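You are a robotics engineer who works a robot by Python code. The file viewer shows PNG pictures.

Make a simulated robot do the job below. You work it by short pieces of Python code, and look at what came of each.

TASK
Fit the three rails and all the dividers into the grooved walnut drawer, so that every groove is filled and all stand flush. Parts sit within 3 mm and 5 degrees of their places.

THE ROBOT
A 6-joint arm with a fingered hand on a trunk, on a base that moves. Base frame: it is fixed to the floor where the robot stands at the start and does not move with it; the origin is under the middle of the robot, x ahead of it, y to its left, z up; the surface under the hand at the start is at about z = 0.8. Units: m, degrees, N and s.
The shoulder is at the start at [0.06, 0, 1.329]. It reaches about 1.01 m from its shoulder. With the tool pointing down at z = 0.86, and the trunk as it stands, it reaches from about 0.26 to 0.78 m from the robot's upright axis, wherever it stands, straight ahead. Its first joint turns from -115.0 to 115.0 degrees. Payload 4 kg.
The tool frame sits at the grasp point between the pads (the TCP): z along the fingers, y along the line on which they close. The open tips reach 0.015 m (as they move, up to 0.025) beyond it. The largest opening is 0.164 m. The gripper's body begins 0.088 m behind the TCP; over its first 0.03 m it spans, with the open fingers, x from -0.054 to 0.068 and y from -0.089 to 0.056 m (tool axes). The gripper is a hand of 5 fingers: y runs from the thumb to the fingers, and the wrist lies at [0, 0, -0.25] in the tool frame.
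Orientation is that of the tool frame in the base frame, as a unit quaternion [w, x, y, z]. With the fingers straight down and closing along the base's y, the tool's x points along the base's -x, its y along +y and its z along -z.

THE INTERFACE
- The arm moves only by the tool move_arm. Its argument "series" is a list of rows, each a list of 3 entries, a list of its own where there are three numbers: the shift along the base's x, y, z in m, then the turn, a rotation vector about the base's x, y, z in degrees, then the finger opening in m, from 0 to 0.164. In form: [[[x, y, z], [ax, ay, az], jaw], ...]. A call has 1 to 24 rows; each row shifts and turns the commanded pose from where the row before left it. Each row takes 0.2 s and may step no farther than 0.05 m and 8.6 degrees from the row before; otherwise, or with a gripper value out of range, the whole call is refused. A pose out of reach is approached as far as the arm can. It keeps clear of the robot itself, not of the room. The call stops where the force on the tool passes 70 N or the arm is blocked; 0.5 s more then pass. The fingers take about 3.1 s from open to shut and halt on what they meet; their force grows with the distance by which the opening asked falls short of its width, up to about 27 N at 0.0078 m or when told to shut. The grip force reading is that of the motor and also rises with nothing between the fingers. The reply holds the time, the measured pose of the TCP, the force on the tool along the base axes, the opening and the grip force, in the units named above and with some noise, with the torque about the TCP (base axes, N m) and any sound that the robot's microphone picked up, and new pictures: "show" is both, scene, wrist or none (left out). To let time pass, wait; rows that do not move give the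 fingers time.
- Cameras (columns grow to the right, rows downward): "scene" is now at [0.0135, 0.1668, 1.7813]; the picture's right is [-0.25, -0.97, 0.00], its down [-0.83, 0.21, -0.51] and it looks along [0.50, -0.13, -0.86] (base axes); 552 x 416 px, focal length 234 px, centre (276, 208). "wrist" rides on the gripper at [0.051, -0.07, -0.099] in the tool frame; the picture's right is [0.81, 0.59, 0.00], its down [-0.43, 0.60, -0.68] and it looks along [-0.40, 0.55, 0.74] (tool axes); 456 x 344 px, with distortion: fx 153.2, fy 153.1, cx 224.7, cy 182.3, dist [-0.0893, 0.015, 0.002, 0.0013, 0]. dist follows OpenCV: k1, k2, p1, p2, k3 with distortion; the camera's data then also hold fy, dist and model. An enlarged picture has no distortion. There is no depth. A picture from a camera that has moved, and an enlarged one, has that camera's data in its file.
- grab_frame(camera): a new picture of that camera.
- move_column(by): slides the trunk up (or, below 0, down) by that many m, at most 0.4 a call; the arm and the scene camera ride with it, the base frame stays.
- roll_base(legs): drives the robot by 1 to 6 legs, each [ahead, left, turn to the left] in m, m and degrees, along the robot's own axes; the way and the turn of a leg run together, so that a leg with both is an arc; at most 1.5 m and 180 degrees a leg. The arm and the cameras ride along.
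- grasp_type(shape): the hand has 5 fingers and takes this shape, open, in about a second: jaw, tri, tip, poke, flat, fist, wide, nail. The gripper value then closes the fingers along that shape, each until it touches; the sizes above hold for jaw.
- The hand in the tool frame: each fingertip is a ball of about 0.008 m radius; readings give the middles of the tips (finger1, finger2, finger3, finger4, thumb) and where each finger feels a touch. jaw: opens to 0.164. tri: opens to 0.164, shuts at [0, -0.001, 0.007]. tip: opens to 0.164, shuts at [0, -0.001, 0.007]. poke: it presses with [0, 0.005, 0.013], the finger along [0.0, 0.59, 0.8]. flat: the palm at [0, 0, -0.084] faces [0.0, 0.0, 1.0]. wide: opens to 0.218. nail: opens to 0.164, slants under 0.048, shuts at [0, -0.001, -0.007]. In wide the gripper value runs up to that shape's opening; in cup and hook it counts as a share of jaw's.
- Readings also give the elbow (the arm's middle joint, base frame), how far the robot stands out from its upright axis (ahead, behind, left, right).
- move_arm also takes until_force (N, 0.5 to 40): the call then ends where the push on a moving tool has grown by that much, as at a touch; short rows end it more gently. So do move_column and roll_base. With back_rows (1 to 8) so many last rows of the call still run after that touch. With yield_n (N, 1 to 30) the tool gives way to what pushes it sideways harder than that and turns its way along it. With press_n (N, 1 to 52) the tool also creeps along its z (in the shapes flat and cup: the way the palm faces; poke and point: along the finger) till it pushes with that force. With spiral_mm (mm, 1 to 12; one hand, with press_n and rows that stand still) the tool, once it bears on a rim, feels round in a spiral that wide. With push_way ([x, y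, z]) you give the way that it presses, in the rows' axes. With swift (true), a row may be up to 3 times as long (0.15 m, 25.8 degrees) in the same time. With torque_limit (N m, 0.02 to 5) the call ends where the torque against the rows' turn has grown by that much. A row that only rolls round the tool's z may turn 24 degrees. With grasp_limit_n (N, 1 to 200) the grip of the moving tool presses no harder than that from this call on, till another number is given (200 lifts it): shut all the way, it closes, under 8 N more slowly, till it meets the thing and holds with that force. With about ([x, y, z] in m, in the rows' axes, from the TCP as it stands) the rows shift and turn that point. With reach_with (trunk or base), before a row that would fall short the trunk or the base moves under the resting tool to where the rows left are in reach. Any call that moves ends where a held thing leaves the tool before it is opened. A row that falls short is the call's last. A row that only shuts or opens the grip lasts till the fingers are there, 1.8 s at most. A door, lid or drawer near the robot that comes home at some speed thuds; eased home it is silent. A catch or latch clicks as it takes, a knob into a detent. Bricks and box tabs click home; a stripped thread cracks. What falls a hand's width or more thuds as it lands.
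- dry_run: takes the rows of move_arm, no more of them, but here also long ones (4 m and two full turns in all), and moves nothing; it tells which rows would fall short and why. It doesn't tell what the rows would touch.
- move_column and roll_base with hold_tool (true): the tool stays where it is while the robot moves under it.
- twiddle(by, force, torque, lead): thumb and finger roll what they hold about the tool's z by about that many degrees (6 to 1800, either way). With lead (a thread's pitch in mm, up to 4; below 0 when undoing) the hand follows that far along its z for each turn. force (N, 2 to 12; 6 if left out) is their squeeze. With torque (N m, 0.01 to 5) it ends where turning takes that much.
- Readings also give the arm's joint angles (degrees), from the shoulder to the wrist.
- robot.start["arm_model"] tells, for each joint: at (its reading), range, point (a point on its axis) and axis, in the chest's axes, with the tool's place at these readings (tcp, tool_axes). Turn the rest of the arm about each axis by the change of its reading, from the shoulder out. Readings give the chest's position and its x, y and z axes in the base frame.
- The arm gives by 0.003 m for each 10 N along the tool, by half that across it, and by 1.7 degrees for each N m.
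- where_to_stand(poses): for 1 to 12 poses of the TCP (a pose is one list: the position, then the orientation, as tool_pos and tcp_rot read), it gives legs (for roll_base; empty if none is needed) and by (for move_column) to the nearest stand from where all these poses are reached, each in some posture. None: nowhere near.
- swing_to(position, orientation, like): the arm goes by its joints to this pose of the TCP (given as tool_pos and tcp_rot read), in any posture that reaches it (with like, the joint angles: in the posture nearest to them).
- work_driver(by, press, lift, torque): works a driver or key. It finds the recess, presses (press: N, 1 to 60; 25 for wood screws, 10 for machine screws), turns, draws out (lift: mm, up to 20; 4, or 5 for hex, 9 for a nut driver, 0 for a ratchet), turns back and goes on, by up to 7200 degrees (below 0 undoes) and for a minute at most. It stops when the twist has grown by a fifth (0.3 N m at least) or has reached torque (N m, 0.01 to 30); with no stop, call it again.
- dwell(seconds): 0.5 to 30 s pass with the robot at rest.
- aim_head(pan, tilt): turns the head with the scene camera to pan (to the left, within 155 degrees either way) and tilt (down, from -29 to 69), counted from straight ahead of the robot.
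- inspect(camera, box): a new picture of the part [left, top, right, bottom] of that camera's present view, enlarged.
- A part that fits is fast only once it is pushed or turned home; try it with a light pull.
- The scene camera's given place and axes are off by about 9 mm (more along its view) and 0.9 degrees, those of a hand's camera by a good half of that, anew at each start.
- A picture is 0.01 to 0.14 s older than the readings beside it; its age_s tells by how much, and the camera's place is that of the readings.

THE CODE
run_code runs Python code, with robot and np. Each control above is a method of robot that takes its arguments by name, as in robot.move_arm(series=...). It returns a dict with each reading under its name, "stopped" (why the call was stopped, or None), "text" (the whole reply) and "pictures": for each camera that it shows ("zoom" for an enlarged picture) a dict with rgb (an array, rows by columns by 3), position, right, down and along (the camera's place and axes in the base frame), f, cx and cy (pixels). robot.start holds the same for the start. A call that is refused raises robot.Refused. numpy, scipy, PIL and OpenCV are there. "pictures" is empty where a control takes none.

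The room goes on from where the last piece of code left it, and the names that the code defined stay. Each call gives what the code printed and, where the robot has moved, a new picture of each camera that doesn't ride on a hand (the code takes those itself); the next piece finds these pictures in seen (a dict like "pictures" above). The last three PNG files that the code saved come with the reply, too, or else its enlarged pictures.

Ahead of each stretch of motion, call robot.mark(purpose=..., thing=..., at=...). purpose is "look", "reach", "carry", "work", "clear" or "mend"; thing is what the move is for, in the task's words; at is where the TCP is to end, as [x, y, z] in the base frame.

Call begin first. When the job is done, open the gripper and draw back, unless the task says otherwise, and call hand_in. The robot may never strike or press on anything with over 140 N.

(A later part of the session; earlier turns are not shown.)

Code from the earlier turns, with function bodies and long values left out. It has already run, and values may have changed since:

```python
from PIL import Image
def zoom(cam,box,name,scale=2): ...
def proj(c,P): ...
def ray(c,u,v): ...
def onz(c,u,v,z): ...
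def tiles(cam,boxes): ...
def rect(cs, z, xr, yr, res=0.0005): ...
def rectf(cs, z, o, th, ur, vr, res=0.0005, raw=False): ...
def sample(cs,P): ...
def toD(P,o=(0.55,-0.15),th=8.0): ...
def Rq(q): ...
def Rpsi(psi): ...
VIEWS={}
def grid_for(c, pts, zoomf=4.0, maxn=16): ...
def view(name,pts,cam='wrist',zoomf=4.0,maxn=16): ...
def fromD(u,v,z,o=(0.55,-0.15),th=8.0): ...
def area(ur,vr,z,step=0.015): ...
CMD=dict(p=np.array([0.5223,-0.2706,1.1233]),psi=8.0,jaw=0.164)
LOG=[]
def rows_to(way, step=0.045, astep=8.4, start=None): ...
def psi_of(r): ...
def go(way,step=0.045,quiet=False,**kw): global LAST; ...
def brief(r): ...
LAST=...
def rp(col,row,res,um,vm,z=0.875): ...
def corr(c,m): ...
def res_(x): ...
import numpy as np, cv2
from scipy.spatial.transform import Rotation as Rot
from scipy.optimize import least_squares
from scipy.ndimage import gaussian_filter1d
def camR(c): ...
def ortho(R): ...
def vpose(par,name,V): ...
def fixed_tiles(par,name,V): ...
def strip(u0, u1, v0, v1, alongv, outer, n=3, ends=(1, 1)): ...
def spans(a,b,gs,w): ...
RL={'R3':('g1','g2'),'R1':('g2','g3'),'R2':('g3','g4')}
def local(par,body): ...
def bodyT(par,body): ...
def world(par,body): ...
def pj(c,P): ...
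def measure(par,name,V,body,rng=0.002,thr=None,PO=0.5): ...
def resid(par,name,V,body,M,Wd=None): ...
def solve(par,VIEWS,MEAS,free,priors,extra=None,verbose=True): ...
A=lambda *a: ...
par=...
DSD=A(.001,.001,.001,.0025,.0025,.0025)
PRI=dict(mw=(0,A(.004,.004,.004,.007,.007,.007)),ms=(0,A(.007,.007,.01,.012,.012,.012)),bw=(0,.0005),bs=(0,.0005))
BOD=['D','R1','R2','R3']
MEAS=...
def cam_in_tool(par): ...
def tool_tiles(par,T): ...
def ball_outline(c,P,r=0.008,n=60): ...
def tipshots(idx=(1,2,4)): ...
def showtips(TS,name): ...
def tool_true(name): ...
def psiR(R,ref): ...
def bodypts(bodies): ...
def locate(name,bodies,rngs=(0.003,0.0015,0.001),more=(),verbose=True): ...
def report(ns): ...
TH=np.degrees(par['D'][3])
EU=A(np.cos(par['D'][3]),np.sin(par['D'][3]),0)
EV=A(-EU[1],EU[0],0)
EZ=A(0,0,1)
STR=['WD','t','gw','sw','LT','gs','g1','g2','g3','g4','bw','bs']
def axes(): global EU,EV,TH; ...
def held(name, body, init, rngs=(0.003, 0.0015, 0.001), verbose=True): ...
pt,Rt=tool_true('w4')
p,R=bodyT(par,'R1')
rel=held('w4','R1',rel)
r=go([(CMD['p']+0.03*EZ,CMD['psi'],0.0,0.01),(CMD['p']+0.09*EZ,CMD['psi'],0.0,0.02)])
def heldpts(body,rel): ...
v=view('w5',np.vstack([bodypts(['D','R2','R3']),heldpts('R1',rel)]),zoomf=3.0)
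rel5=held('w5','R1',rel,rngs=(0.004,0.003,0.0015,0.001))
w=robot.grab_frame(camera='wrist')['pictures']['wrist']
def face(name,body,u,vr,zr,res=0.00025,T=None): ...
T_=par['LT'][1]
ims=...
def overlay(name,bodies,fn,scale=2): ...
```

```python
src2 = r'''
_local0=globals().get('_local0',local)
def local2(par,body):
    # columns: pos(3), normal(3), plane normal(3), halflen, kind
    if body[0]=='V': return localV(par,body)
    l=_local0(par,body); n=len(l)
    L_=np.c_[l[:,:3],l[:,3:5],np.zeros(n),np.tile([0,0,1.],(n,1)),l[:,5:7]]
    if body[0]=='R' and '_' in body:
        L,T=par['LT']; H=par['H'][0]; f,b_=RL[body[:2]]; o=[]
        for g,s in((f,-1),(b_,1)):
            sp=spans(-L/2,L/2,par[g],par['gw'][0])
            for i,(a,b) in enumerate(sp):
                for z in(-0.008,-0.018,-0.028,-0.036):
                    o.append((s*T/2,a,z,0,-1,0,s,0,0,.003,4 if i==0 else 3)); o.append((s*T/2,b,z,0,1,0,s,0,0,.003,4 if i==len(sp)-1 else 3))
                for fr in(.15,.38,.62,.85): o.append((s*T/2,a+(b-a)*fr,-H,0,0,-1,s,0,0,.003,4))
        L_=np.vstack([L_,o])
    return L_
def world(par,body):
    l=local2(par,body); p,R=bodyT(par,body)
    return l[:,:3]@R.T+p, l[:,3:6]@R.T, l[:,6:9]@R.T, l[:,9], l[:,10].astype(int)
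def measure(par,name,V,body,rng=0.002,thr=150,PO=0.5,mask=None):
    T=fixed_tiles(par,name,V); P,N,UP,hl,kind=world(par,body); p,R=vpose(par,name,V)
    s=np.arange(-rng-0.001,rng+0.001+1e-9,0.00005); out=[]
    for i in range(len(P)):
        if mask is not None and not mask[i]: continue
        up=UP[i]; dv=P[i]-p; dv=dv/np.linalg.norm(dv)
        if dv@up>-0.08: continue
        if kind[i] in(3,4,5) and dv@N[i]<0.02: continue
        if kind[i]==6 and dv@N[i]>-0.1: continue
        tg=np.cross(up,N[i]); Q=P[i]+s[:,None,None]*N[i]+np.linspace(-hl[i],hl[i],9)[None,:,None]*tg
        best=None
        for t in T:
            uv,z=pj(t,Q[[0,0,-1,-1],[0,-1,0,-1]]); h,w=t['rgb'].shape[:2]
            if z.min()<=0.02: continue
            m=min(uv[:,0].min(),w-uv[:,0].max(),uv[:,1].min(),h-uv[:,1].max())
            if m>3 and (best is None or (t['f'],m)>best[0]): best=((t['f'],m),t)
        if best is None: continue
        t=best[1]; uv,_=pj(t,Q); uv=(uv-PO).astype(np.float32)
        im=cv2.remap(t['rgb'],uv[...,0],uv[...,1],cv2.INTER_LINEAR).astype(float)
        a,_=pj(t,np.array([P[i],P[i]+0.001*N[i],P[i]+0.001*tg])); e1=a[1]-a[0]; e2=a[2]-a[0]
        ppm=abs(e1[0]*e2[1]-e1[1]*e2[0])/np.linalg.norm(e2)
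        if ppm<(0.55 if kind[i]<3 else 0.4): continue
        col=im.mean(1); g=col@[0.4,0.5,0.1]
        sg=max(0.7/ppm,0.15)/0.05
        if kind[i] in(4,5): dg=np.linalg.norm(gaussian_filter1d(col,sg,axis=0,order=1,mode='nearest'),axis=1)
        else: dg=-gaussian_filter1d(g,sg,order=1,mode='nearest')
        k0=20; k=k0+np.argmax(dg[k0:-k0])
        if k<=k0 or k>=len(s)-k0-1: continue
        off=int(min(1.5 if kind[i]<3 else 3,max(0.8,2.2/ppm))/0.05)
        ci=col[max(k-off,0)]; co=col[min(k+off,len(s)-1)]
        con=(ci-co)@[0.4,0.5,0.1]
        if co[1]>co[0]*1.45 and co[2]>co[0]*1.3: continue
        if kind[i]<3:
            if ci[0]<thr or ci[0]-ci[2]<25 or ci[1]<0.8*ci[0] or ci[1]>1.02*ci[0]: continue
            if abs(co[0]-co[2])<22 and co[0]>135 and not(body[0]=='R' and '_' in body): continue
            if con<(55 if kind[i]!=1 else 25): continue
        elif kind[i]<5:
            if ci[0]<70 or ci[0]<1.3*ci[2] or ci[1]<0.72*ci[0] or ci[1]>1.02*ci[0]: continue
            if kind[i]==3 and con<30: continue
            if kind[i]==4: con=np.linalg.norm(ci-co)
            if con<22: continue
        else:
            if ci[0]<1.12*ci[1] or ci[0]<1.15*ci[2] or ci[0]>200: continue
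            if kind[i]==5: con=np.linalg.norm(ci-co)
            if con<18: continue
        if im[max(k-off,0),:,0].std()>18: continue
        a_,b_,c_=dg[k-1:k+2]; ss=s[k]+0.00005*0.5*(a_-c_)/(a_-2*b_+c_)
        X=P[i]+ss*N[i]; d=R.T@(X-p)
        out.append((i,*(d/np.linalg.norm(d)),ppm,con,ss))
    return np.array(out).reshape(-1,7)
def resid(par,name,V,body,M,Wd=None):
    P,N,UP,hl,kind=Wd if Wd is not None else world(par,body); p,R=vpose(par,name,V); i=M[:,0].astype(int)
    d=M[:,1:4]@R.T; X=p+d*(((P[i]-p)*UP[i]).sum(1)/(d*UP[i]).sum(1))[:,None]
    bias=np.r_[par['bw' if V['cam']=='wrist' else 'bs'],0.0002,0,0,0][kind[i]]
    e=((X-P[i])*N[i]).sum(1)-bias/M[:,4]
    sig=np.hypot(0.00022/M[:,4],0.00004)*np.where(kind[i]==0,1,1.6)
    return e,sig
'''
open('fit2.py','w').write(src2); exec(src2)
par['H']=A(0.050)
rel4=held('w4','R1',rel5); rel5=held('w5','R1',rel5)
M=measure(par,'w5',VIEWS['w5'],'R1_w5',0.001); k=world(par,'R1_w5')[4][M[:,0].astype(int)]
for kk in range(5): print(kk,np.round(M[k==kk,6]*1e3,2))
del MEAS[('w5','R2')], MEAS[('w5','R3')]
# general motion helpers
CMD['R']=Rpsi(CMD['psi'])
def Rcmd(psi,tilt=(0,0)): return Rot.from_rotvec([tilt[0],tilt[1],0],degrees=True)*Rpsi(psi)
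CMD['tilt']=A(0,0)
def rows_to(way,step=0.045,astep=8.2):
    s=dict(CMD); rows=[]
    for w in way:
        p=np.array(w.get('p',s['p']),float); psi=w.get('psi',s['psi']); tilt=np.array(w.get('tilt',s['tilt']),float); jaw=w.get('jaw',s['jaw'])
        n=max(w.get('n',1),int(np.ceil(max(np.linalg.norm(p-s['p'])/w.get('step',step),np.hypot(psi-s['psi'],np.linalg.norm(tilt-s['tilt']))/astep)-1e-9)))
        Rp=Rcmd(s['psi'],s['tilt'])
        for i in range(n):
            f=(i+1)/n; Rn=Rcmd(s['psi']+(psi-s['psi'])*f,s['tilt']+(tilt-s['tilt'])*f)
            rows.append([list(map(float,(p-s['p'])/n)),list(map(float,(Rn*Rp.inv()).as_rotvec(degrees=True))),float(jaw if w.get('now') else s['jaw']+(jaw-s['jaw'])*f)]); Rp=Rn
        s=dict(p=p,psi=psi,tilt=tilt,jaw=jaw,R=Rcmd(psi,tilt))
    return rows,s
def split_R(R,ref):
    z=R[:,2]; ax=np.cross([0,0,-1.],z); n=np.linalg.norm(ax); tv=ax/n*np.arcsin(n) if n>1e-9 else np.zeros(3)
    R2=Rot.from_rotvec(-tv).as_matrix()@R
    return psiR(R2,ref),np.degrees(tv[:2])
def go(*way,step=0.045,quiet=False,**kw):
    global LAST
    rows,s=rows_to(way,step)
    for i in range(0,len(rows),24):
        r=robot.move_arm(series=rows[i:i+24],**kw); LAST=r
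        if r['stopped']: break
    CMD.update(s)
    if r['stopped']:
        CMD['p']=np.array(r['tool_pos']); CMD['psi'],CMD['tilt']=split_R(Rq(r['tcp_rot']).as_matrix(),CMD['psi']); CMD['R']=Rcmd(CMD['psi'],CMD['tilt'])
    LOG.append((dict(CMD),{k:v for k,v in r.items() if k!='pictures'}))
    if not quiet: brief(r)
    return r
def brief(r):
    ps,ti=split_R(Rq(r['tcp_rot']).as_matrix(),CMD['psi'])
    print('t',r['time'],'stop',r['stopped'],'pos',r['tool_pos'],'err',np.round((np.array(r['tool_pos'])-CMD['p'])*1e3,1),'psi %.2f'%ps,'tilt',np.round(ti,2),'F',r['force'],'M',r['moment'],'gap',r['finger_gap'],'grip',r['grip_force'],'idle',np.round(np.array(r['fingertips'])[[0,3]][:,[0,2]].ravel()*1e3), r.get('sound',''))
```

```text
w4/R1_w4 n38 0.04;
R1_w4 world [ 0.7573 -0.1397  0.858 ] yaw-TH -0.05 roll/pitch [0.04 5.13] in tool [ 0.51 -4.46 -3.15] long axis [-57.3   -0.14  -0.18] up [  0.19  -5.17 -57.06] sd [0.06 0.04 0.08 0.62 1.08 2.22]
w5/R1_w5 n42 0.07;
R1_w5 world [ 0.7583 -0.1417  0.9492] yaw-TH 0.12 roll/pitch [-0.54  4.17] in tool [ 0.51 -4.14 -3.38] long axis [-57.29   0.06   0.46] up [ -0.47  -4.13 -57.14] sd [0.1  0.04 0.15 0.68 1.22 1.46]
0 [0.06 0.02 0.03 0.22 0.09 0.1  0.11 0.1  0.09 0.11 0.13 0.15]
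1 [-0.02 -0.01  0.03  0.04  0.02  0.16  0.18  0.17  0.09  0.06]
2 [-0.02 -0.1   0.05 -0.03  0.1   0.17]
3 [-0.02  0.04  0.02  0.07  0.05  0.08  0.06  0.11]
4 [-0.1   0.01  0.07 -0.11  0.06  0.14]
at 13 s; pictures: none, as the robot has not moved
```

```python
def slot_pose(u,v,dz,yaw=0):
    p,R=bodyT(par,'D'); return p+R@A(u,v,dz), R@Rot.from_euler('z',yaw,degrees=True).as_matrix()
def tool_for(pose,rel,ref):
    Rt=pose[1]@rel[1].T; psi,tilt=split_R(Rt,ref); return dict(p=pose[0]-Rt@rel[0],psi=psi,tilt=tilt)
goal=tool_for(slot_pose(par['gs'][1],0,0.062),rel5,-261); print(goal)
mid=dict(p=(CMD['p']+goal['p'])/2+0.008*EZ,psi=(CMD['psi']+goal['psi'])/2,tilt=(0,0))
r=go(mid)
v=view('w6',np.vstack([bodypts(['D']),heldpts('R1',rel5)]),zoomf=3.0)
Image.fromarray(v['full']['rgb']).resize((912,688)).save('a.png')
print(r['fingertips'],r.get('touch'))
r=go(goal)
print(r['fingertips'],r.get('touch'))
v=view('w7',np.vstack([bodypts(['D']),heldpts('R1',rel5)]),zoomf=3.0)
for n in('w6','w7'):
    VIEWS[n]['cmd']=LOG[-2][0] if n=='w6' else LOG[-1][0]
    locate(n,['D'],rngs=(0.006,0.003,0.0015,0.001))
    rel7=held(n,'R1',rel5)
overlay('w6',['D','R1_w6'],'a.png');overlay('w7',['D','R1_w7'],'b.png')
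```

```text
{'p': array([ 0.55408526, -0.16956198,  0.92410553]), 'psi': np.float64(-261.5985776142686), 'tilt': array([ 1.06437609, -4.02016509])}
t 15.3 stop None pos [0.6585, -0.1533, 0.9446] err [0.7 1.5 1.6] psi -171.62 tilt [ 0.01 -0.11] F [0.0, -0.4, -1.7] M [0.02, 0.0, 0.02] gap 0.0096 grip 26.9 idle [ 90.   6. -97.   2.] 
[[0.0905, -0.0298, 0.0056], [0.0065, 0.0085, 0.0055], [-0.0055, 0.0086, 0.0056], [-0.0971, -0.0298, 0.0017], [0.0007, -0.0116, 0.0061]] [None, [0.0053, 0.0047, 0.0061], [-0.0055, 0.0057, 0.0059], None, [0.0002, -0.0084, 0.0062]]
t 17.9 stop None pos [0.5536, -0.1673, 0.9242] err [-0.5  2.3  0.1] psi -261.64 tilt [ 0.86 -3.92] F [-0.4, -0.2, -0.7] M [0.0, 0.01, -0.01] gap 0.0096 grip 27.4 idle [ 90.   6. -97.   2.] 
[[0.0905, -0.0298, 0.0056], [0.0065, 0.0085, 0.0055], [-0.0055, 0.0086, 0.0056], [-0.0971, -0.0298, 0.0017], [0.0005, -0.013, 0.0062]] [None, [0.005, 0.005, 0.0058], [-0.0054, 0.0051, 0.0057], None, [0.0, -0.0083, 0.0062]]
w6/D n125 0.07;
w6 tool [ 0.6567 -0.1562  0.9435] -cmd [-1.09 -1.44  0.5 ] -read [-1.79 -2.91 -1.14] dpsi -0.09 tilt [0.   0.06] sd [0.05 0.09 0.07 0.29 0.25 0.16]
w6/R1_w6 n50 0.07;
R1_w6 world [ 0.6564 -0.1518  0.9467] yaw-TH 89.37 roll/pitch [-0.02  4.17] in tool [ 0.35 -4.44 -3.28] long axis [-57.29  -0.52   0.01] up [  0.03  -4.23 -57.14] sd [0.04 0.06 0.08 0.49 0.87 1.03]
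w7/D n85 0.09;
w7 tool [ 0.5513 -0.1681  0.9242] -cmd [-2.78  1.49  0.08] -read [-2.29 -0.78 -0.02] dpsi -0.17 tilt [3.77 0.96] sd [0.08 0.09 0.04 0.3  0.33 0.18]
w7/R1_w7 n34 0.09;
R1_w7 world [ 0.5556 -0.1678  0.928 ] yaw-TH -1.03 roll/pitch [0.19 0.28] in tool [ 0.3  -4.55 -3.5 ] long axis [-57.29  -0.82   0.27] up [ -0.21  -4.15 -57.15] sd [0.06 0.05 0.09 0.53 1.03 1.28]
at 18 s; pictures: scene, a.png, b.png
```

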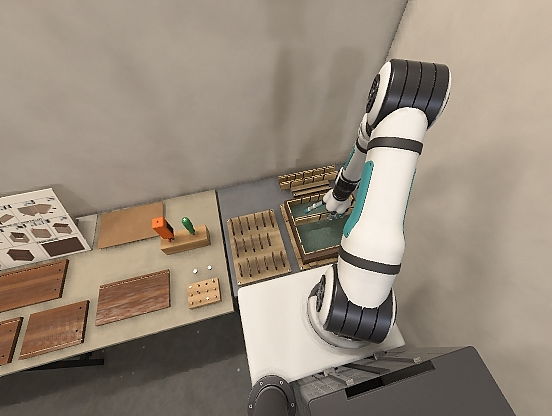

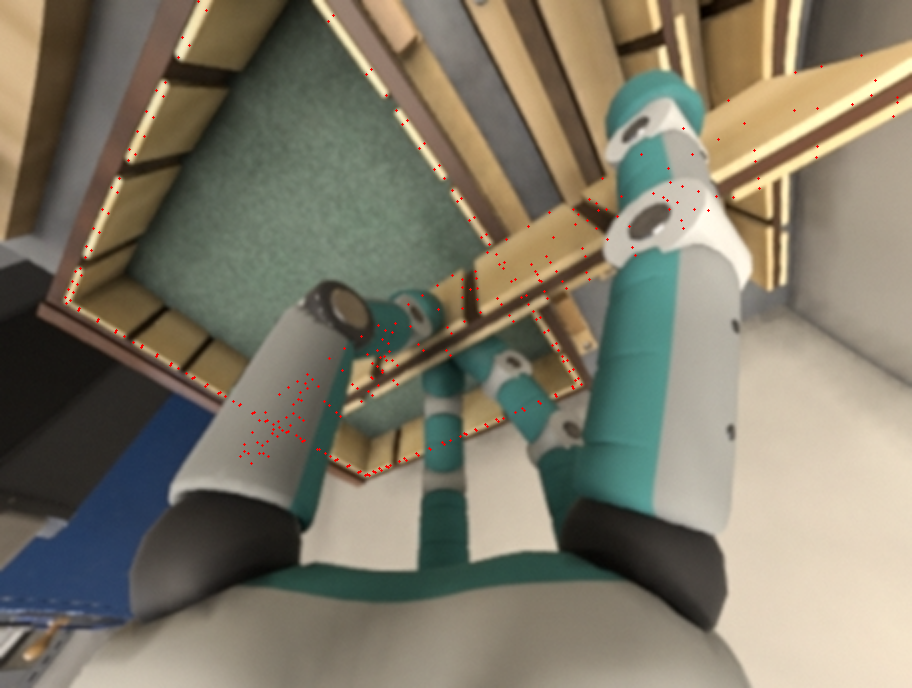

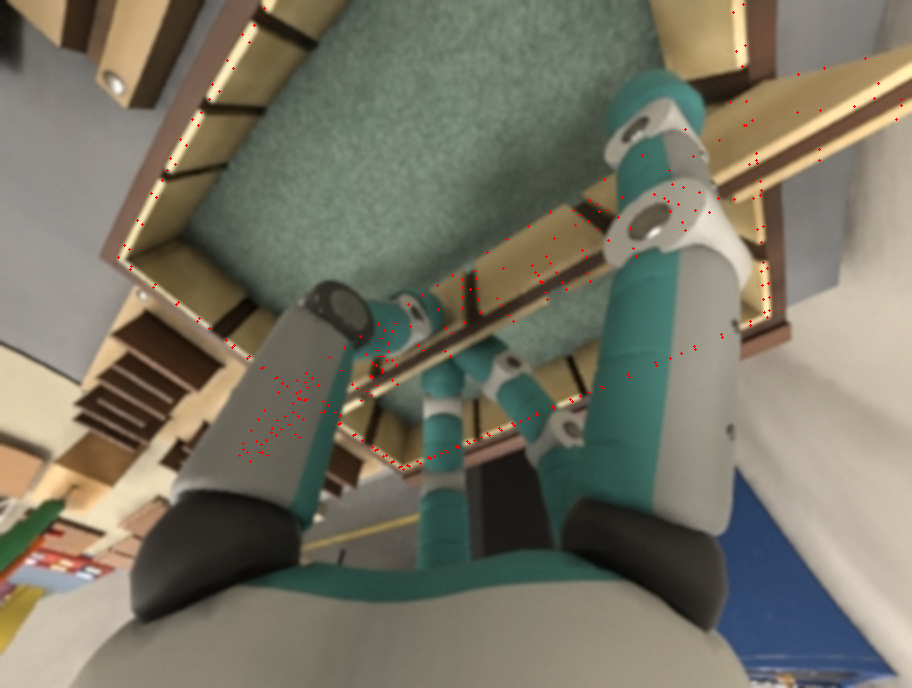

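```python
v=view('s7',np.vstack([bodypts(['D']),world(par,'R1_w7')[0]]),'scene',6.0)
par['d_s7']=np.zeros(6); PRI['d_s7']=(0,DSD)
for rng in (0.003,0.001):
    MEAS[('s7','D')]=measure(par,'s7',VIEWS['s7'],'D',rng); solve(par,VIEWS,{('s7','D'):MEAS[('s7','D')]},['d_s7'],PRI)
use=['W0','w0','w1','w2','w3','w4','w5','w6','w7','S0','s0','s7']
for n in use: PRI['d_'+n]=(0,A(.0007,.0007,.0007,.0012,.0012,.0012))
DSD=A(.001,.001,.001,.0025,.0025,.0025)
for rep in range(2):
    MEAS={k:measure(par,k[0],VIEWS[k[0]],k[1],0.001) for k in MEAS}
    SD=solve(par,VIEWS,MEAS,['mw','ms']+BOD+['d_'+n for n in use]+STR,PRI,verbose=rep)
for k in ['mw','ms']+BOD+STR: print(k,np.round(par[k]*1e3,2),'+-',np.round(SD[k]*1e3,2))
axes(); print(cam_in_tool(par)[0])
report(['w0','w1','w2','w3','w4','w5','w6','w7'])
```

```text
s7/D n98 0.07;
s7/D n97 0.07;
W0/D n172 0.11; W0/R1 n62 0.20; W0/R2 n62 0.27; W0/R3 n52 0.17; w0/D n172 0.10; w0/R1 n69 0.08; w0/R2 n77 0.09; w0/R3 n65 0.08; w1/D n124 0.08; w1/R1 n68 0.09; w1/R2 n86 0.09; w1/R3 n63 0.08; w2/D n87 0.07; w2/R1 n55 0.08; w2/R2 n54 0.10; w2/R3 n51 0.11; S0/D n172 0.07; S0/R1 n72 0.07; S0/R2 n87 0.06; S0/R3 n79 0.07; s0/D n147 0.08; s0/R1 n72 0.07; s0/R2 n88 0.05; s0/R3 n80 0.07; w3/D n49 0.07; w3/R1 n35 0.06; w3/R2 n47 0.07; w3/R3 n36 0.11; w4/D n43 0.06; w4/R2 n32 0.07; w4/R3 n39 0.12; w5/D n57 0.05; w6/D n125 0.07; w7/D n85 0.08; s7/D n98 0.08;
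mw [ 2.85  3.66  3.04  0.98 -1.89  9.9 ] +- [0.35 2.34 2.64 0.44 1.36 1.48]
ms [ 7.91 -8.74  6.85 11.97  1.94  1.42] +- [1.39 1.88 3.42 0.78 1.26 1.79]
D [ 558.23 -169.    865.75  145.88    0.     -0.  ] +- [0.31 0.31 3.54 1.94 0.01 0.01]
R1 [ 762.56 -138.91  857.8  3287.61   -0.46    0.  ] +- [0.38 0.4  3.54 2.   0.6  0.1 ]
R2 [ 802.08 -133.13  857.77  145.39   -0.36   -0.  ] +- [0.43 0.45 3.54 2.   0.54 0.1 ]
R3 [ 841.63 -127.32  857.71  145.69   -0.07   -0.  ] +- [0.48 0.52 3.54 1.99 0.43 0.1 ]
WD [305.84 264.93] +- [0.49 0.42]
t [3.13] +- [0.02]
gw [7.25] +- [0.05]
sw [13.15] +- [0.06]
LT [304.04  11.72] +- [0.5  0.06]
gs [-83.29   0.54  62.42] +- [0.14 0.04 0.11]
g1 [107.82  63.88  19.97 -29.9  -94.76] +- [0.18 0.11 0.06 0.07 0.16]
g2 [  44.93  -49.88 -104.72] +- [0.09 0.1  0.18]
g3 [ 99.8   29.97 -19.94 -74.82] +- [0.17 0.07 0.07 0.13]
g4 [  79.86   35.95   -7.93  -57.84 -107.74] +- [0.13 0.07 0.04 0.1  0.18]
bw [0.43 0.23 0.34] +- [0.03 0.04 0.05]
bs [0.1  0.02 0.16] +- [0.03 0.03 0.04]
[ 0.0504181  -0.06447992 -0.09923931]
w0 -cmd [ 1.22  1.57 -0.18] -read [ 1.22  1.07 -0.38] dpsi 0.05 tilt [-0.11  0.05] d [-1.   -0.45 -0.57  0.56  0.59  1.42]
w1 -cmd [0.09 1.69 1.96] -read [ 1.89  1.19 -0.54] dpsi 0.03 tilt [-0.1   0.18] d [ 0.4   0.67  0.38 -0.23  1.71  0.42]
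w2 -cmd [ 2.74 -0.04  0.73] -read [ 1.94  1.16 -0.07] dpsi -0.11 tilt [ 0.01 -0.2 ] d [-0.05  0.35  0.48 -0.19  0.19  0.63]
w3 -cmd [1.17 1.62 0.74] -read [ 0.81 -1.   -0.5 ] dpsi 0.10 tilt [-0.15  0.14] d [-0.43  0.67 -0.41 -1.14  1.05  0.08]
w4 -cmd [ 0.33  1.19 -1.24] -read [ 0.15 -0.89 -0.73] dpsi 0.13 tilt [-0.1   0.14] d [ 0.01 -0.64  0.81  0.1  -1.02 -1.31]
w5 -cmd [ 0.95 -0.98  0.04] -read [ 0.27  0.75 -0.94] dpsi 0.12 tilt [0.01 0.14] d [ 0.65 -0.4  -0.26 -0.7  -0.61 -1.29]
w6 -cmd [ 0.19 -0.02  0.3 ] -read [-0.5  -1.49 -1.34] dpsi -0.05 tilt [0.01 0.09] d [-0.35  0.42 -0.61 -0.48  0.61  0.37]
w7 -cmd [-1.04  1.71 -0.09] -read [-0.56 -0.55 -0.19] dpsi -0.13 tilt [3.8  0.95] d [-0.17 -0.21  0.49 -0.05 -0.1  -0.57]
at 18 s; pictures: 183_zoom.png, 184_zoom.png, 185_zoom.png
```

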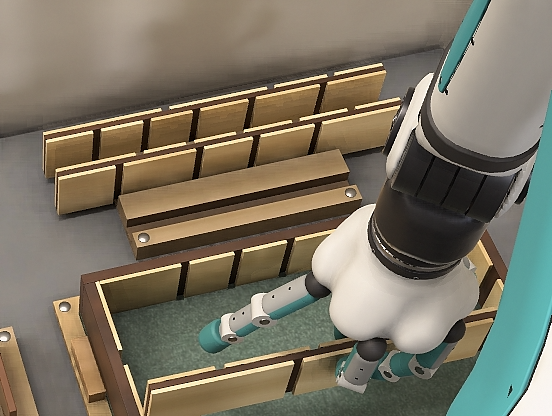

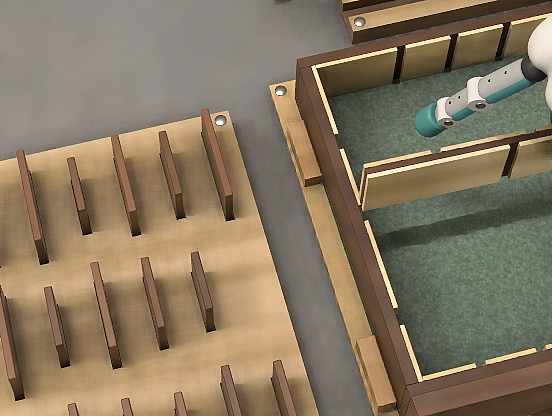

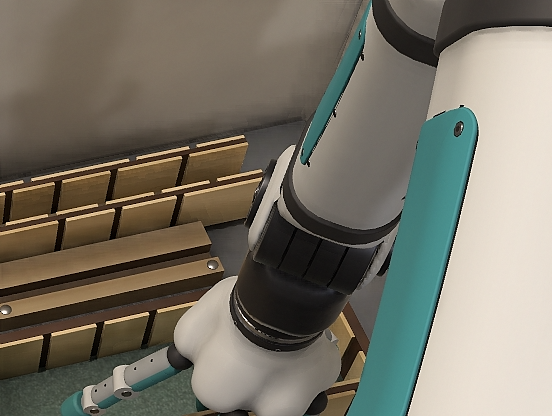

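```python
def both(wn,sn,body,init,verbose=True):
    rel=held(wn,body,init,verbose=verbose); key=body[:2]+'_'+wn
    if sn:
        for rng in (0.002,0.001):
            M={(n,b):measure(par,n,VIEWS[n],b,rng) for n in(wn,sn) for b in('D',key)}
            SD=solve(par,VIEWS,M,[key,'d_'+wn,'d_'+sn],PRI,verbose=verbose and rng<0.0015)
        pt,Rt=tool_true(wn); p,R=bodyT(par,key); rel=(Rt.T@(p-pt),Rt.T@R)
    return rel,key
def ends(key,u0):
    p,R=bodyT(par,key); pd,Rd=bodyT(par,'D'); L=par['LT'][0]; out={}
    for nm,q in dict(botL=(0,L/2,-.05),botR=(0,-L/2,-.05),topL=(0,L/2,0),topR=(0,-L/2,0)).items():
        out[nm]=np.round((Rd.T@(p+R@A(*q)-pd)-A(u0,q[1],0))*1e3,2)
    print(key,out)
rel=held('w7','R1',rel7); ends('R1_w7',par['gs'][1])
rel,key=both('w7','s7','R1',rel7); ends(key,par['gs'][1])
def servo_goal(name,rel,pose):
    # command that puts the held part at pose, from the measured offset between command and hand
    pt,Rt=tool_true(name); c=VIEWS[name]['cmd']; Rc=Rcmd(c['psi'],c['tilt']).as_matrix()
    Rg=pose[1]@rel[1].T; pg=pose[0]-Rg@rel[0]
    psi,tilt=split_R(Rg@Rt.T@Rc,c['psi'])
    return dict(p=c['p']+pg-pt,psi=psi,tilt=tilt)
g=servo_goal('w7',rel,slot_pose(par['gs'][1],0,0.054)); print(g,CMD)
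r=go(dict(g,n=2))
def look_rail(n,body,rel,u0,scene=True,bodies=['D']):
    pts=np.vstack([bodypts(bodies),heldpts(body,rel)])
    view('w%s'%n,pts,zoomf=3.0); locate('w%s'%n,bodies)
    if scene:
        view('s%s'%n,pts,'scene',6.0,maxn=4); par['d_s%s'%n]=np.zeros(6); PRI['d_s%s'%n]=(0,DSD)
        for rng in (0.003,0.001): solve(par,VIEWS,{('s%s'%n,'D'):measure(par,'s%s'%n,VIEWS['s%s'%n],'D',rng)},['d_s%s'%n],PRI,verbose=False)
    rel,key=both('w%s'%n,'s%s'%n if scene else None,body,rel); ends(key,u0); return rel
rel=look_rail(8,'R1',rel,par['gs'][1])
def zoomat(cam,name,P,fn,half=38,scale=2):
    V=VIEWS[name]; p,R=vpose(par,name,V); c=dict(V['full'],position=p,right=R[:,0],down=R[:,1],along=R[:,2])
    u,v=proj(c,np.array(P)); h,w=V['full']['rgb'].shape[:2]; hh=half*0.755
    u=np.clip(u,half,w-half); v=np.clip(v,hh,h-hh)
    z=tiles(cam,[[u-half,v-hh,u+half,v+hh]])[0]; im=Image.fromarray(z['rgb']); im=im.resize((im.width*scale,im.height*scale),Image.BICUBIC)
    if fn: im.save(fn)
    return np.array(im)
zoomat('wrist','w8',slot_pose(par['gs'][1],-0.15,0)[0],'a.png'); zoomat('scene','s8',slot_pose(par['gs'][1],0.15,0)[0],'b.png',46);
```

```text
w7/R1_w7 n34 0.09;
R1_w7 world [ 0.5564 -0.1672  0.928 ] yaw-TH -1.03 roll/pitch [0.2  0.31] in tool [-0.22 -3.68 -3.78] long axis [-57.29  -0.95   0.26] up [ -0.18  -4.2  -57.14] sd [0.07 0.05 0.09 0.53 1.04 1.28]
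R1_w7 {'botL': array([ 0.37,  2.23, 12.82]), 'botR': array([-5.1 ,  2.28, 11.75]), 'topL': array([ 0.64,  2.04, 62.81]), 'topR': array([-4.84,  2.1 , 61.75])}
w7/R1_w7 n34 0.09;
R1_w7 world [ 0.5564 -0.1672  0.928 ] yaw-TH -1.03 roll/pitch [0.2  0.31] in tool [-0.22 -3.68 -3.78] long axis [-57.29  -0.95   0.26] up [ -0.18  -4.2  -57.14] sd [0.07 0.05 0.09 0.53 1.04 1.28]
w7/D n85 0.09; w7/R1_w7 n34 0.11; s7/D n97 0.09; s7/R1_w7 n37 0.18;
R1_w7 {'botL': array([ 0.45,  2.29, 12.7 ]), 'botR': array([-5.02,  2.34, 11.83]), 'topL': array([ 0.66,  2.15, 62.69]), 'topR': array([-4.8 ,  2.2 , 61.83])}
{'p': array([ 0.5564802 , -0.17147717,  0.91582887]), 'psi': np.float64(-260.56133760609305), 'tilt': array([ 1.01168426, -4.2686024 ])} {'p': array([ 0.55408526, -0.16956198,  0.92410553]), 'psi': np.float64(-261.5985776142686), 'jaw': 0.0, 'R': Rotation.from_matrix(array([[ 0.14639254, -0.98673944,  0.07010353],
                            [-0.98919326, -0.14543794,  0.01856056],
                            [-0.00811872, -0.07206306, -0.99736703]])), 'tilt': array([ 1.06437609, -4.02016509])}
t 18.9 stop None pos [0.5561, -0.1706, 0.9162] err [-0.4  0.9  0.4] psi -260.58 tilt [ 0.84 -4.32] F [0.6, 0.2, -1.9] M [0.02, 0.0, -0.02] gap 0.0096 grip 27.3 idle [ 90.   6. -97.   2.] 
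w8/D n88 0.10;
w8 tool [ 0.5562 -0.1706  0.9163] -cmd [-0.23  0.86  0.45] -read [ 0.15 -0.02  0.08] dpsi 0.04 tilt [4.2  0.95] sd [0.07 0.08 0.04 0.28 0.29 0.18]
w8/R1_w8 n32 0.04;
R1_w8 world [ 0.5595 -0.1699  0.9203] yaw-TH 0.26 roll/pitch [ 0.03 -0.17] in tool [-0.22 -3.61 -3.72] long axis [-57.29  -0.86   0.29] up [ -0.22  -4.13 -57.15] sd [0.07 0.05 0.1  0.53 1.05 1.31]
w8/D n88 0.10; w8/R1_w8 n32 0.11; s8/D n100 0.10; s8/R1_w8 n39 0.21;
R1_w8 {'botL': array([ 0.13, -0.94,  4.41]), 'botR': array([ 1.52, -0.93,  4.6 ]), 'topL': array([-0.04, -0.9 , 54.41]), 'topR': array([ 1.35, -0.9 , 54.6 ])}
at 19 s; pictures: scene, a.png, b.png
```

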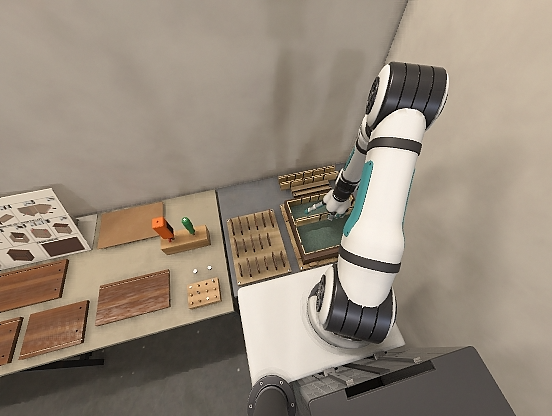

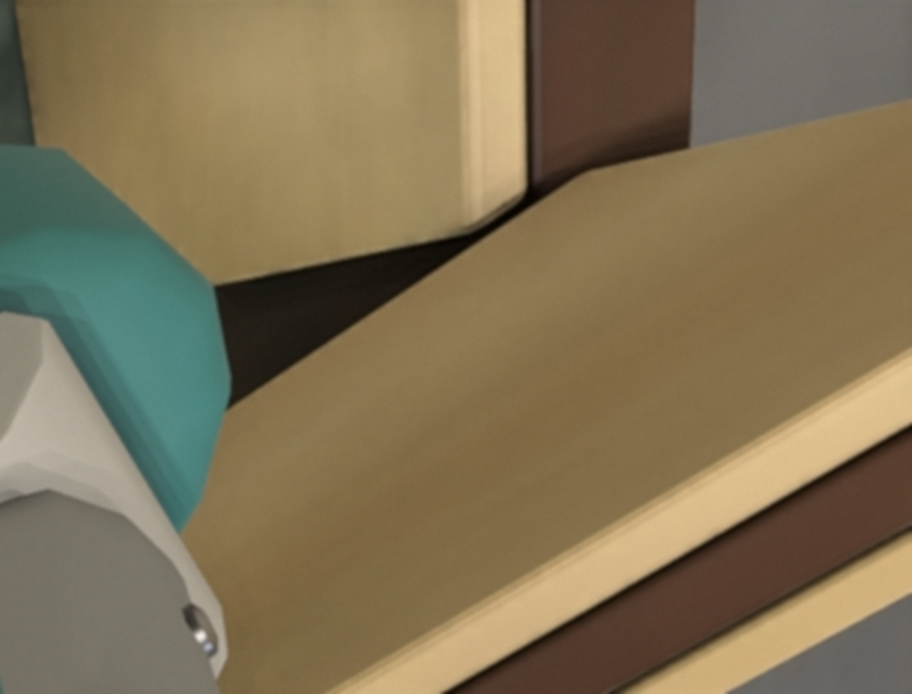

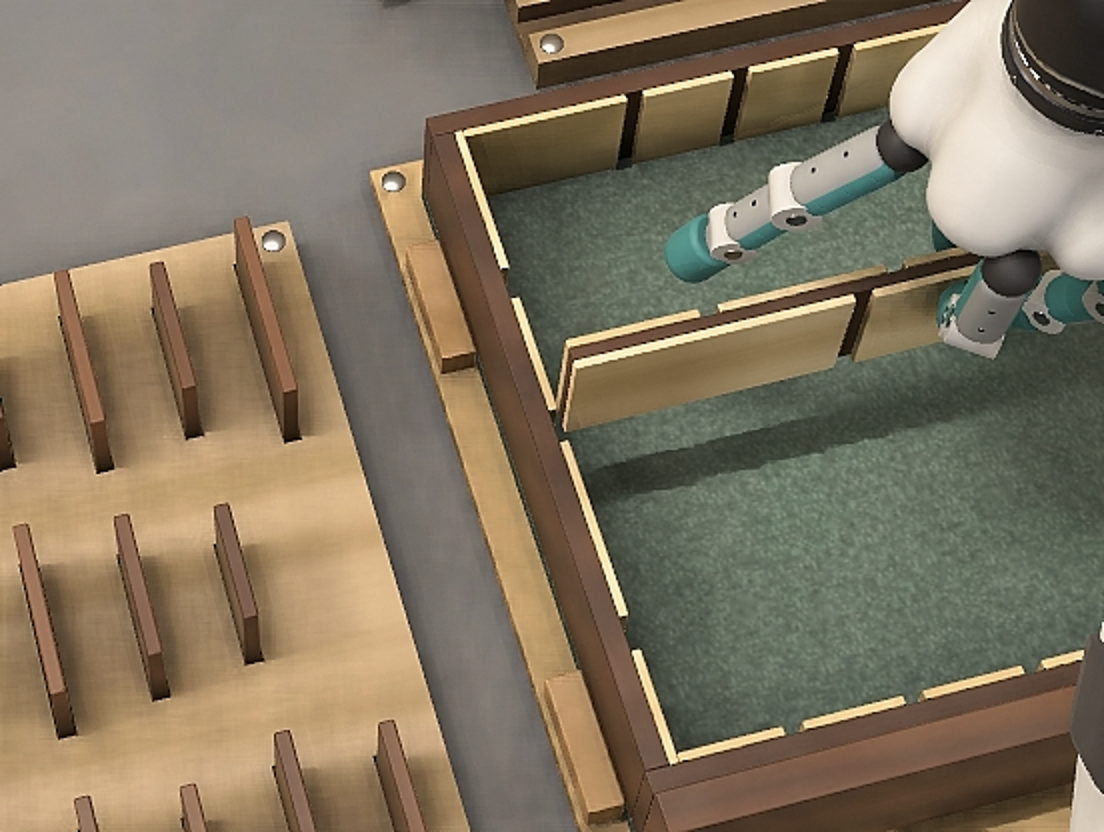

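```python
g=servo_goal('w8',rel,slot_pose(par['gs'][1],0,0.0512)); print(g['p']-CMD['p'],g['psi']-CMD['psi'],g['tilt']-CMD['tilt'])
r=go(dict(g,n=1)); print(r['joint angles'])
rel=look_rail(9,'R1',rel,par['gs'][1])
zoomat('wrist','w9',slot_pose(par['gs'][1],-0.15,0)[0],'a.png'); zoomat('scene','s9',slot_pose(par['gs'][1],0.15,0)[0],'b.png',46);
```

```text
[-0.00079859  0.00081351 -0.00329063] -0.26498102488812947 [-0.01173211  0.19061701]
t 19.4 stop None pos [0.5569, -0.17, 0.9137] err [1.2 0.7 1.2] psi -260.58 tilt [ 0.84 -4.32] F [0.5, -0.4, -1.6] M [-0.03, -0.02, 0.01] gap 0.0092 grip 27.3 idle [ 90.   6. -97.   2.] 
[28.1, 46.0, 0.0, 119.6, 12.5, 10.9, 138.3]
w9/D n87 0.12;
w9 tool [ 0.5562 -0.1702  0.9129] -cmd [0.5  0.45 0.34] -read [-0.72 -0.21 -0.82] dpsi 0.31 tilt [4.19 0.94] sd [0.08 0.08 0.04 0.27 0.32 0.19]
w9/R1_w9 n34 0.05;
R1_w9 world [ 0.5594 -0.1694  0.9167] yaw-TH 0.23 roll/pitch [-0.21 -0.46] in tool [-0.24 -3.56 -3.55] long axis [-57.29  -0.88   0.52] up [ -0.46  -3.83 -57.17] sd [0.06 0.05 0.1  0.52 1.04 1.25]
w9/D n87 0.11; w9/R1_w9 n34 0.09; s9/D n100 0.09; s9/R1_w9 n36 0.18;
R1_w9 {'botL': array([ 0.46, -0.73,  0.36]), 'botR': array([ 1.62, -0.72,  1.57]), 'topL': array([ 0.03, -0.53, 50.35]), 'topR': array([ 1.19, -0.53, 51.57])}
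at 19 s; pictures: scene, a.png, b.png
```

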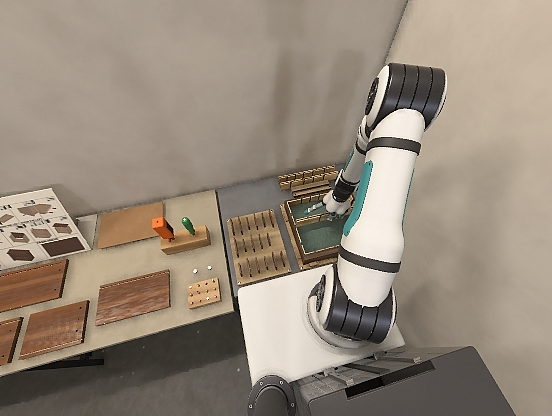

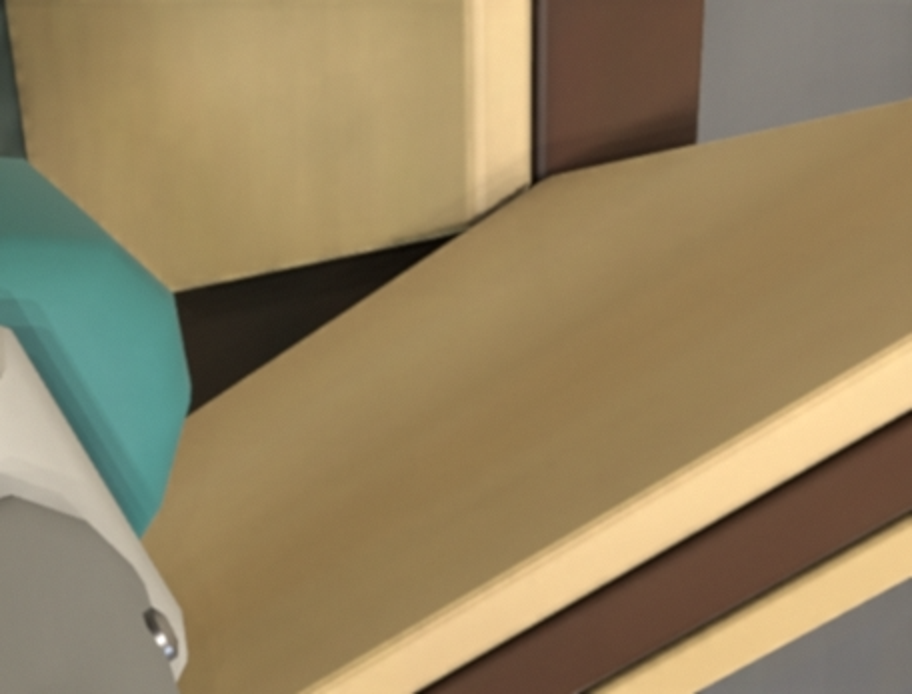

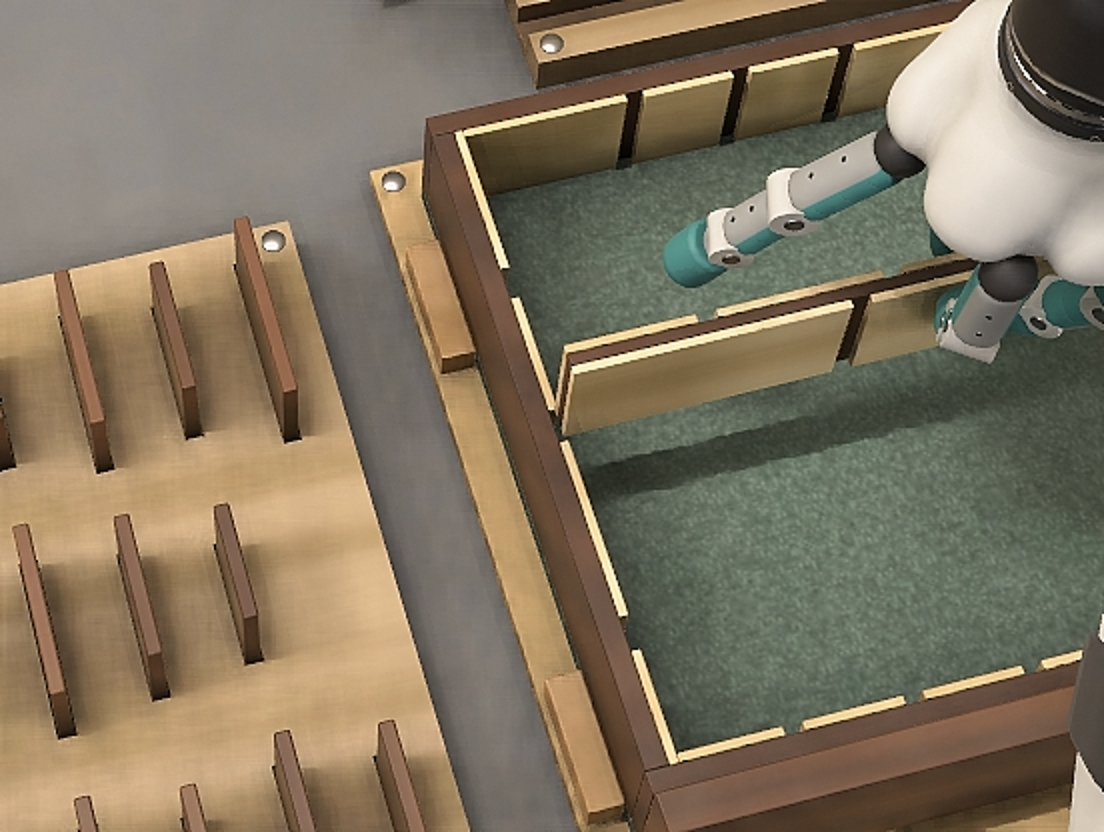

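```python
am=robot.start['arm_model']; JI=[0,1,3,4,5,6]
CH_p=A(0.0848,-0.0397,1.3285); CH_R=Rot.from_euler('z',8.03,degrees=True).as_matrix()@Rot.from_euler('y',0.08,degrees=True).as_matrix()
def fk(q):
    p=np.array(am['tcp']); R=np.array(am['tool_axes']).T; R=ortho(R)
    for j,qq in list(zip(JI,q))[::-1]:
        ax=np.array(am['axis'][j]); Rj=Rot.from_rotvec(ax/np.linalg.norm(ax)*np.radians(qq-am['at'][j])).as_matrix(); o=np.array(am['point'][j])
        p=o+Rj@(p-o); R=Rj@R
    return CH_p+CH_R@p,CH_R@R
def ik(p,R,q0):
    def f(q):
        pp,RR=fk(q); return np.r_[(pp-p)*1e3,Rot.from_matrix(RR@R.T).as_rotvec()*300]
    return least_squares(f,q0).x
def cmdR(c): return Rcmd(c['psi'],c.get('tilt',(0,0))).as_matrix()
prev=None
for n in ['w1','w2','w3','w4','w5','w6','w7','w8','w9']:
    V=VIEWS[n]; qr=np.array(V['read']['joint angles'])[JI]; p,R=tool_true(n)
    qt=ik(p,R,qr); qc=ik(V['cmd']['p'],cmdR(V['cmd']),qr)
    print(n,'true-cmd',np.round(qt-qc,2),'read-true',np.round(qr-qt,2),'dcmd',np.round(qc-prev,2) if prev is not None else '', V['read']['chest position'],V['read']['chest axes'][2]); prev=qc
```

```text
w1 true-cmd [-0.13 -0.25 -0.    0.24  0.41 -0.1 ] read-true [ 0.21 -0.4   0.29 -0.09  0.06 -0.18] dcmd  [0.085, -0.0392, 1.3291] [0.0012, 0.0001, 1.0]
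w2 true-cmd [-0.17  0.13 -0.45 -0.4   0.28  0.63] read-true [ 0.17 -0.52  0.58  0.05 -0.09 -0.32] dcmd [-7.82 11.65 -8.83 -0.   -2.82 39.82] [0.0841, -0.0398, 1.3285] [0.0018, 0.0004, 1.0]
w3 true-cmd [-0.12  0.12 -0.4   0.18  0.46 -0.12] read-true [ 0.07 -0.69  0.96 -0.01 -0.33 -0.19] dcmd [ -4.06  25.48 -36.34  -0.01  10.86  23.61] [0.0852, -0.0396, 1.3279] [0.0023, 0.0004, 1.0]
w4 true-cmd [-0.07  0.26 -0.32  0.19  0.19 -0.21] read-true [ 0.07 -0.62  1.06  0.08 -0.43 -0.16] dcmd [ 0.05  4.99 -3.67  0.   -1.32 -0.03] [0.0853, -0.0397, 1.3278] [0.0023, 0.0003, 1.0]
w5 true-cmd [ 0.13  0.15 -0.32  0.21  0.18 -0.41] read-true [ 0.08 -0.56  0.7  -0.04 -0.22 -0.17] dcmd [  0.   -11.55   7.26  -0.     4.29   0.  ] [0.085, -0.0396, 1.3278] [0.0021, 0.0003, 1.0]
w6 true-cmd [ 0.04 -0.02 -0.03  0.18  0.06 -0.14] read-true [ 0.04 -0.39  0.51  0.18 -0.2  -0.21] dcmd [  3.53 -10.5   23.3    0.01 -12.8   86.48] [0.0843, -0.0389, 1.329] [0.0017, 0.0003, 1.0]
w7 true-cmd [-0.3  -0.05  0.15 -1.07  0.01  1.46] read-true [ 0.1  -0.3   0.26  0.22 -0.07 -0.26] dcmd [  6.48  -5.66  20.08  11.51 -17.59  72.35] [0.0841, -0.0402, 1.329] [0.0013, 0.0001, 1.0]
w8 true-cmd [-0.17 -0.1   0.09 -0.61  0.02  0.71] read-true [ 0.11 -0.29  0.19  0.32 -0.09 -0.38] dcmd [ 0.15  1.44 -0.88  1.03 -0.78 -2.23] [0.0842, -0.0401, 1.329] [0.0014, 0.0001, 1.0]
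w9 true-cmd [-0.11 -0.06  0.06 -0.08 -0.13 -0.14] read-true [ 0.17 -0.32  0.3   0.24 -0.08 -0.35] dcmd [-0.11  0.5  -0.18 -0.25 -0.17  0.61] [0.0844, -0.0402, 1.329] [0.0015, 0.0001, 1.0]
at 19 s; pictures: none, as the robot has not moved
```

```python
g=dict(p=CMD['p']-0.0009*EU+0.0006*EV,psi=CMD['psi']-0.2,n=2)
r=go(g); print(r['joint angles'])
rel=look_rail(10,'R1',rel,par['gs'][1])
zoomat('wrist','w10',slot_pose(par['gs'][1],-0.15,0)[0],'a.png'); zoomat('scene','s10',slot_pose(par['gs'][1],0.15,0)[0],'b.png',46);
```

```text
t 20.2 stop None pos [0.5541, -0.1693, 0.9144] err [-0.6  0.9  1.9] psi -260.99 tilt [ 0.83 -4.32] F [-0.3, 0.0, -1.3] M [0.0, -0.01, 0.0] gap 0.0092 grip 26.9 idle [ 90.   6. -97.   2.] 
[27.9, 45.9, 0.0, 119.9, 12.4, 10.6, 139.0]
w10/D n85 0.10;
w10 tool [ 0.5545 -0.1687  0.9126] -cmd [-0.25  1.54  0.09] -read [ 0.36  0.64 -1.77] dpsi -0.01 tilt [4.14 0.89] sd [0.08 0.09 0.04 0.28 0.3  0.18]
w10/R1_w10 n39 0.07;
R1_w10 world [ 0.5577 -0.1679  0.9165] yaw-TH -0.29 roll/pitch [-0.25 -0.39] in tool [-0.24 -3.58 -3.56] long axis [-57.29  -0.87   0.55] up [ -0.49  -3.84 -57.16] sd [0.06 0.05 0.09 0.49 0.97 1.15]
w10/D n85 0.10; w10/R1_w10 n39 0.11; s10/D n99 0.09; s10/R1_w10 n34 0.16;
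R1_w10 {'botL': array([ 0.27,  0.99, -0.  ]), 'botR': array([-1.28,  0.99,  1.44]), 'topL': array([-0.1 ,  1.23, 49.99]), 'topR': array([-1.65,  1.23, 51.44])}
at 20 s; pictures: scene, a.png, b.png
```

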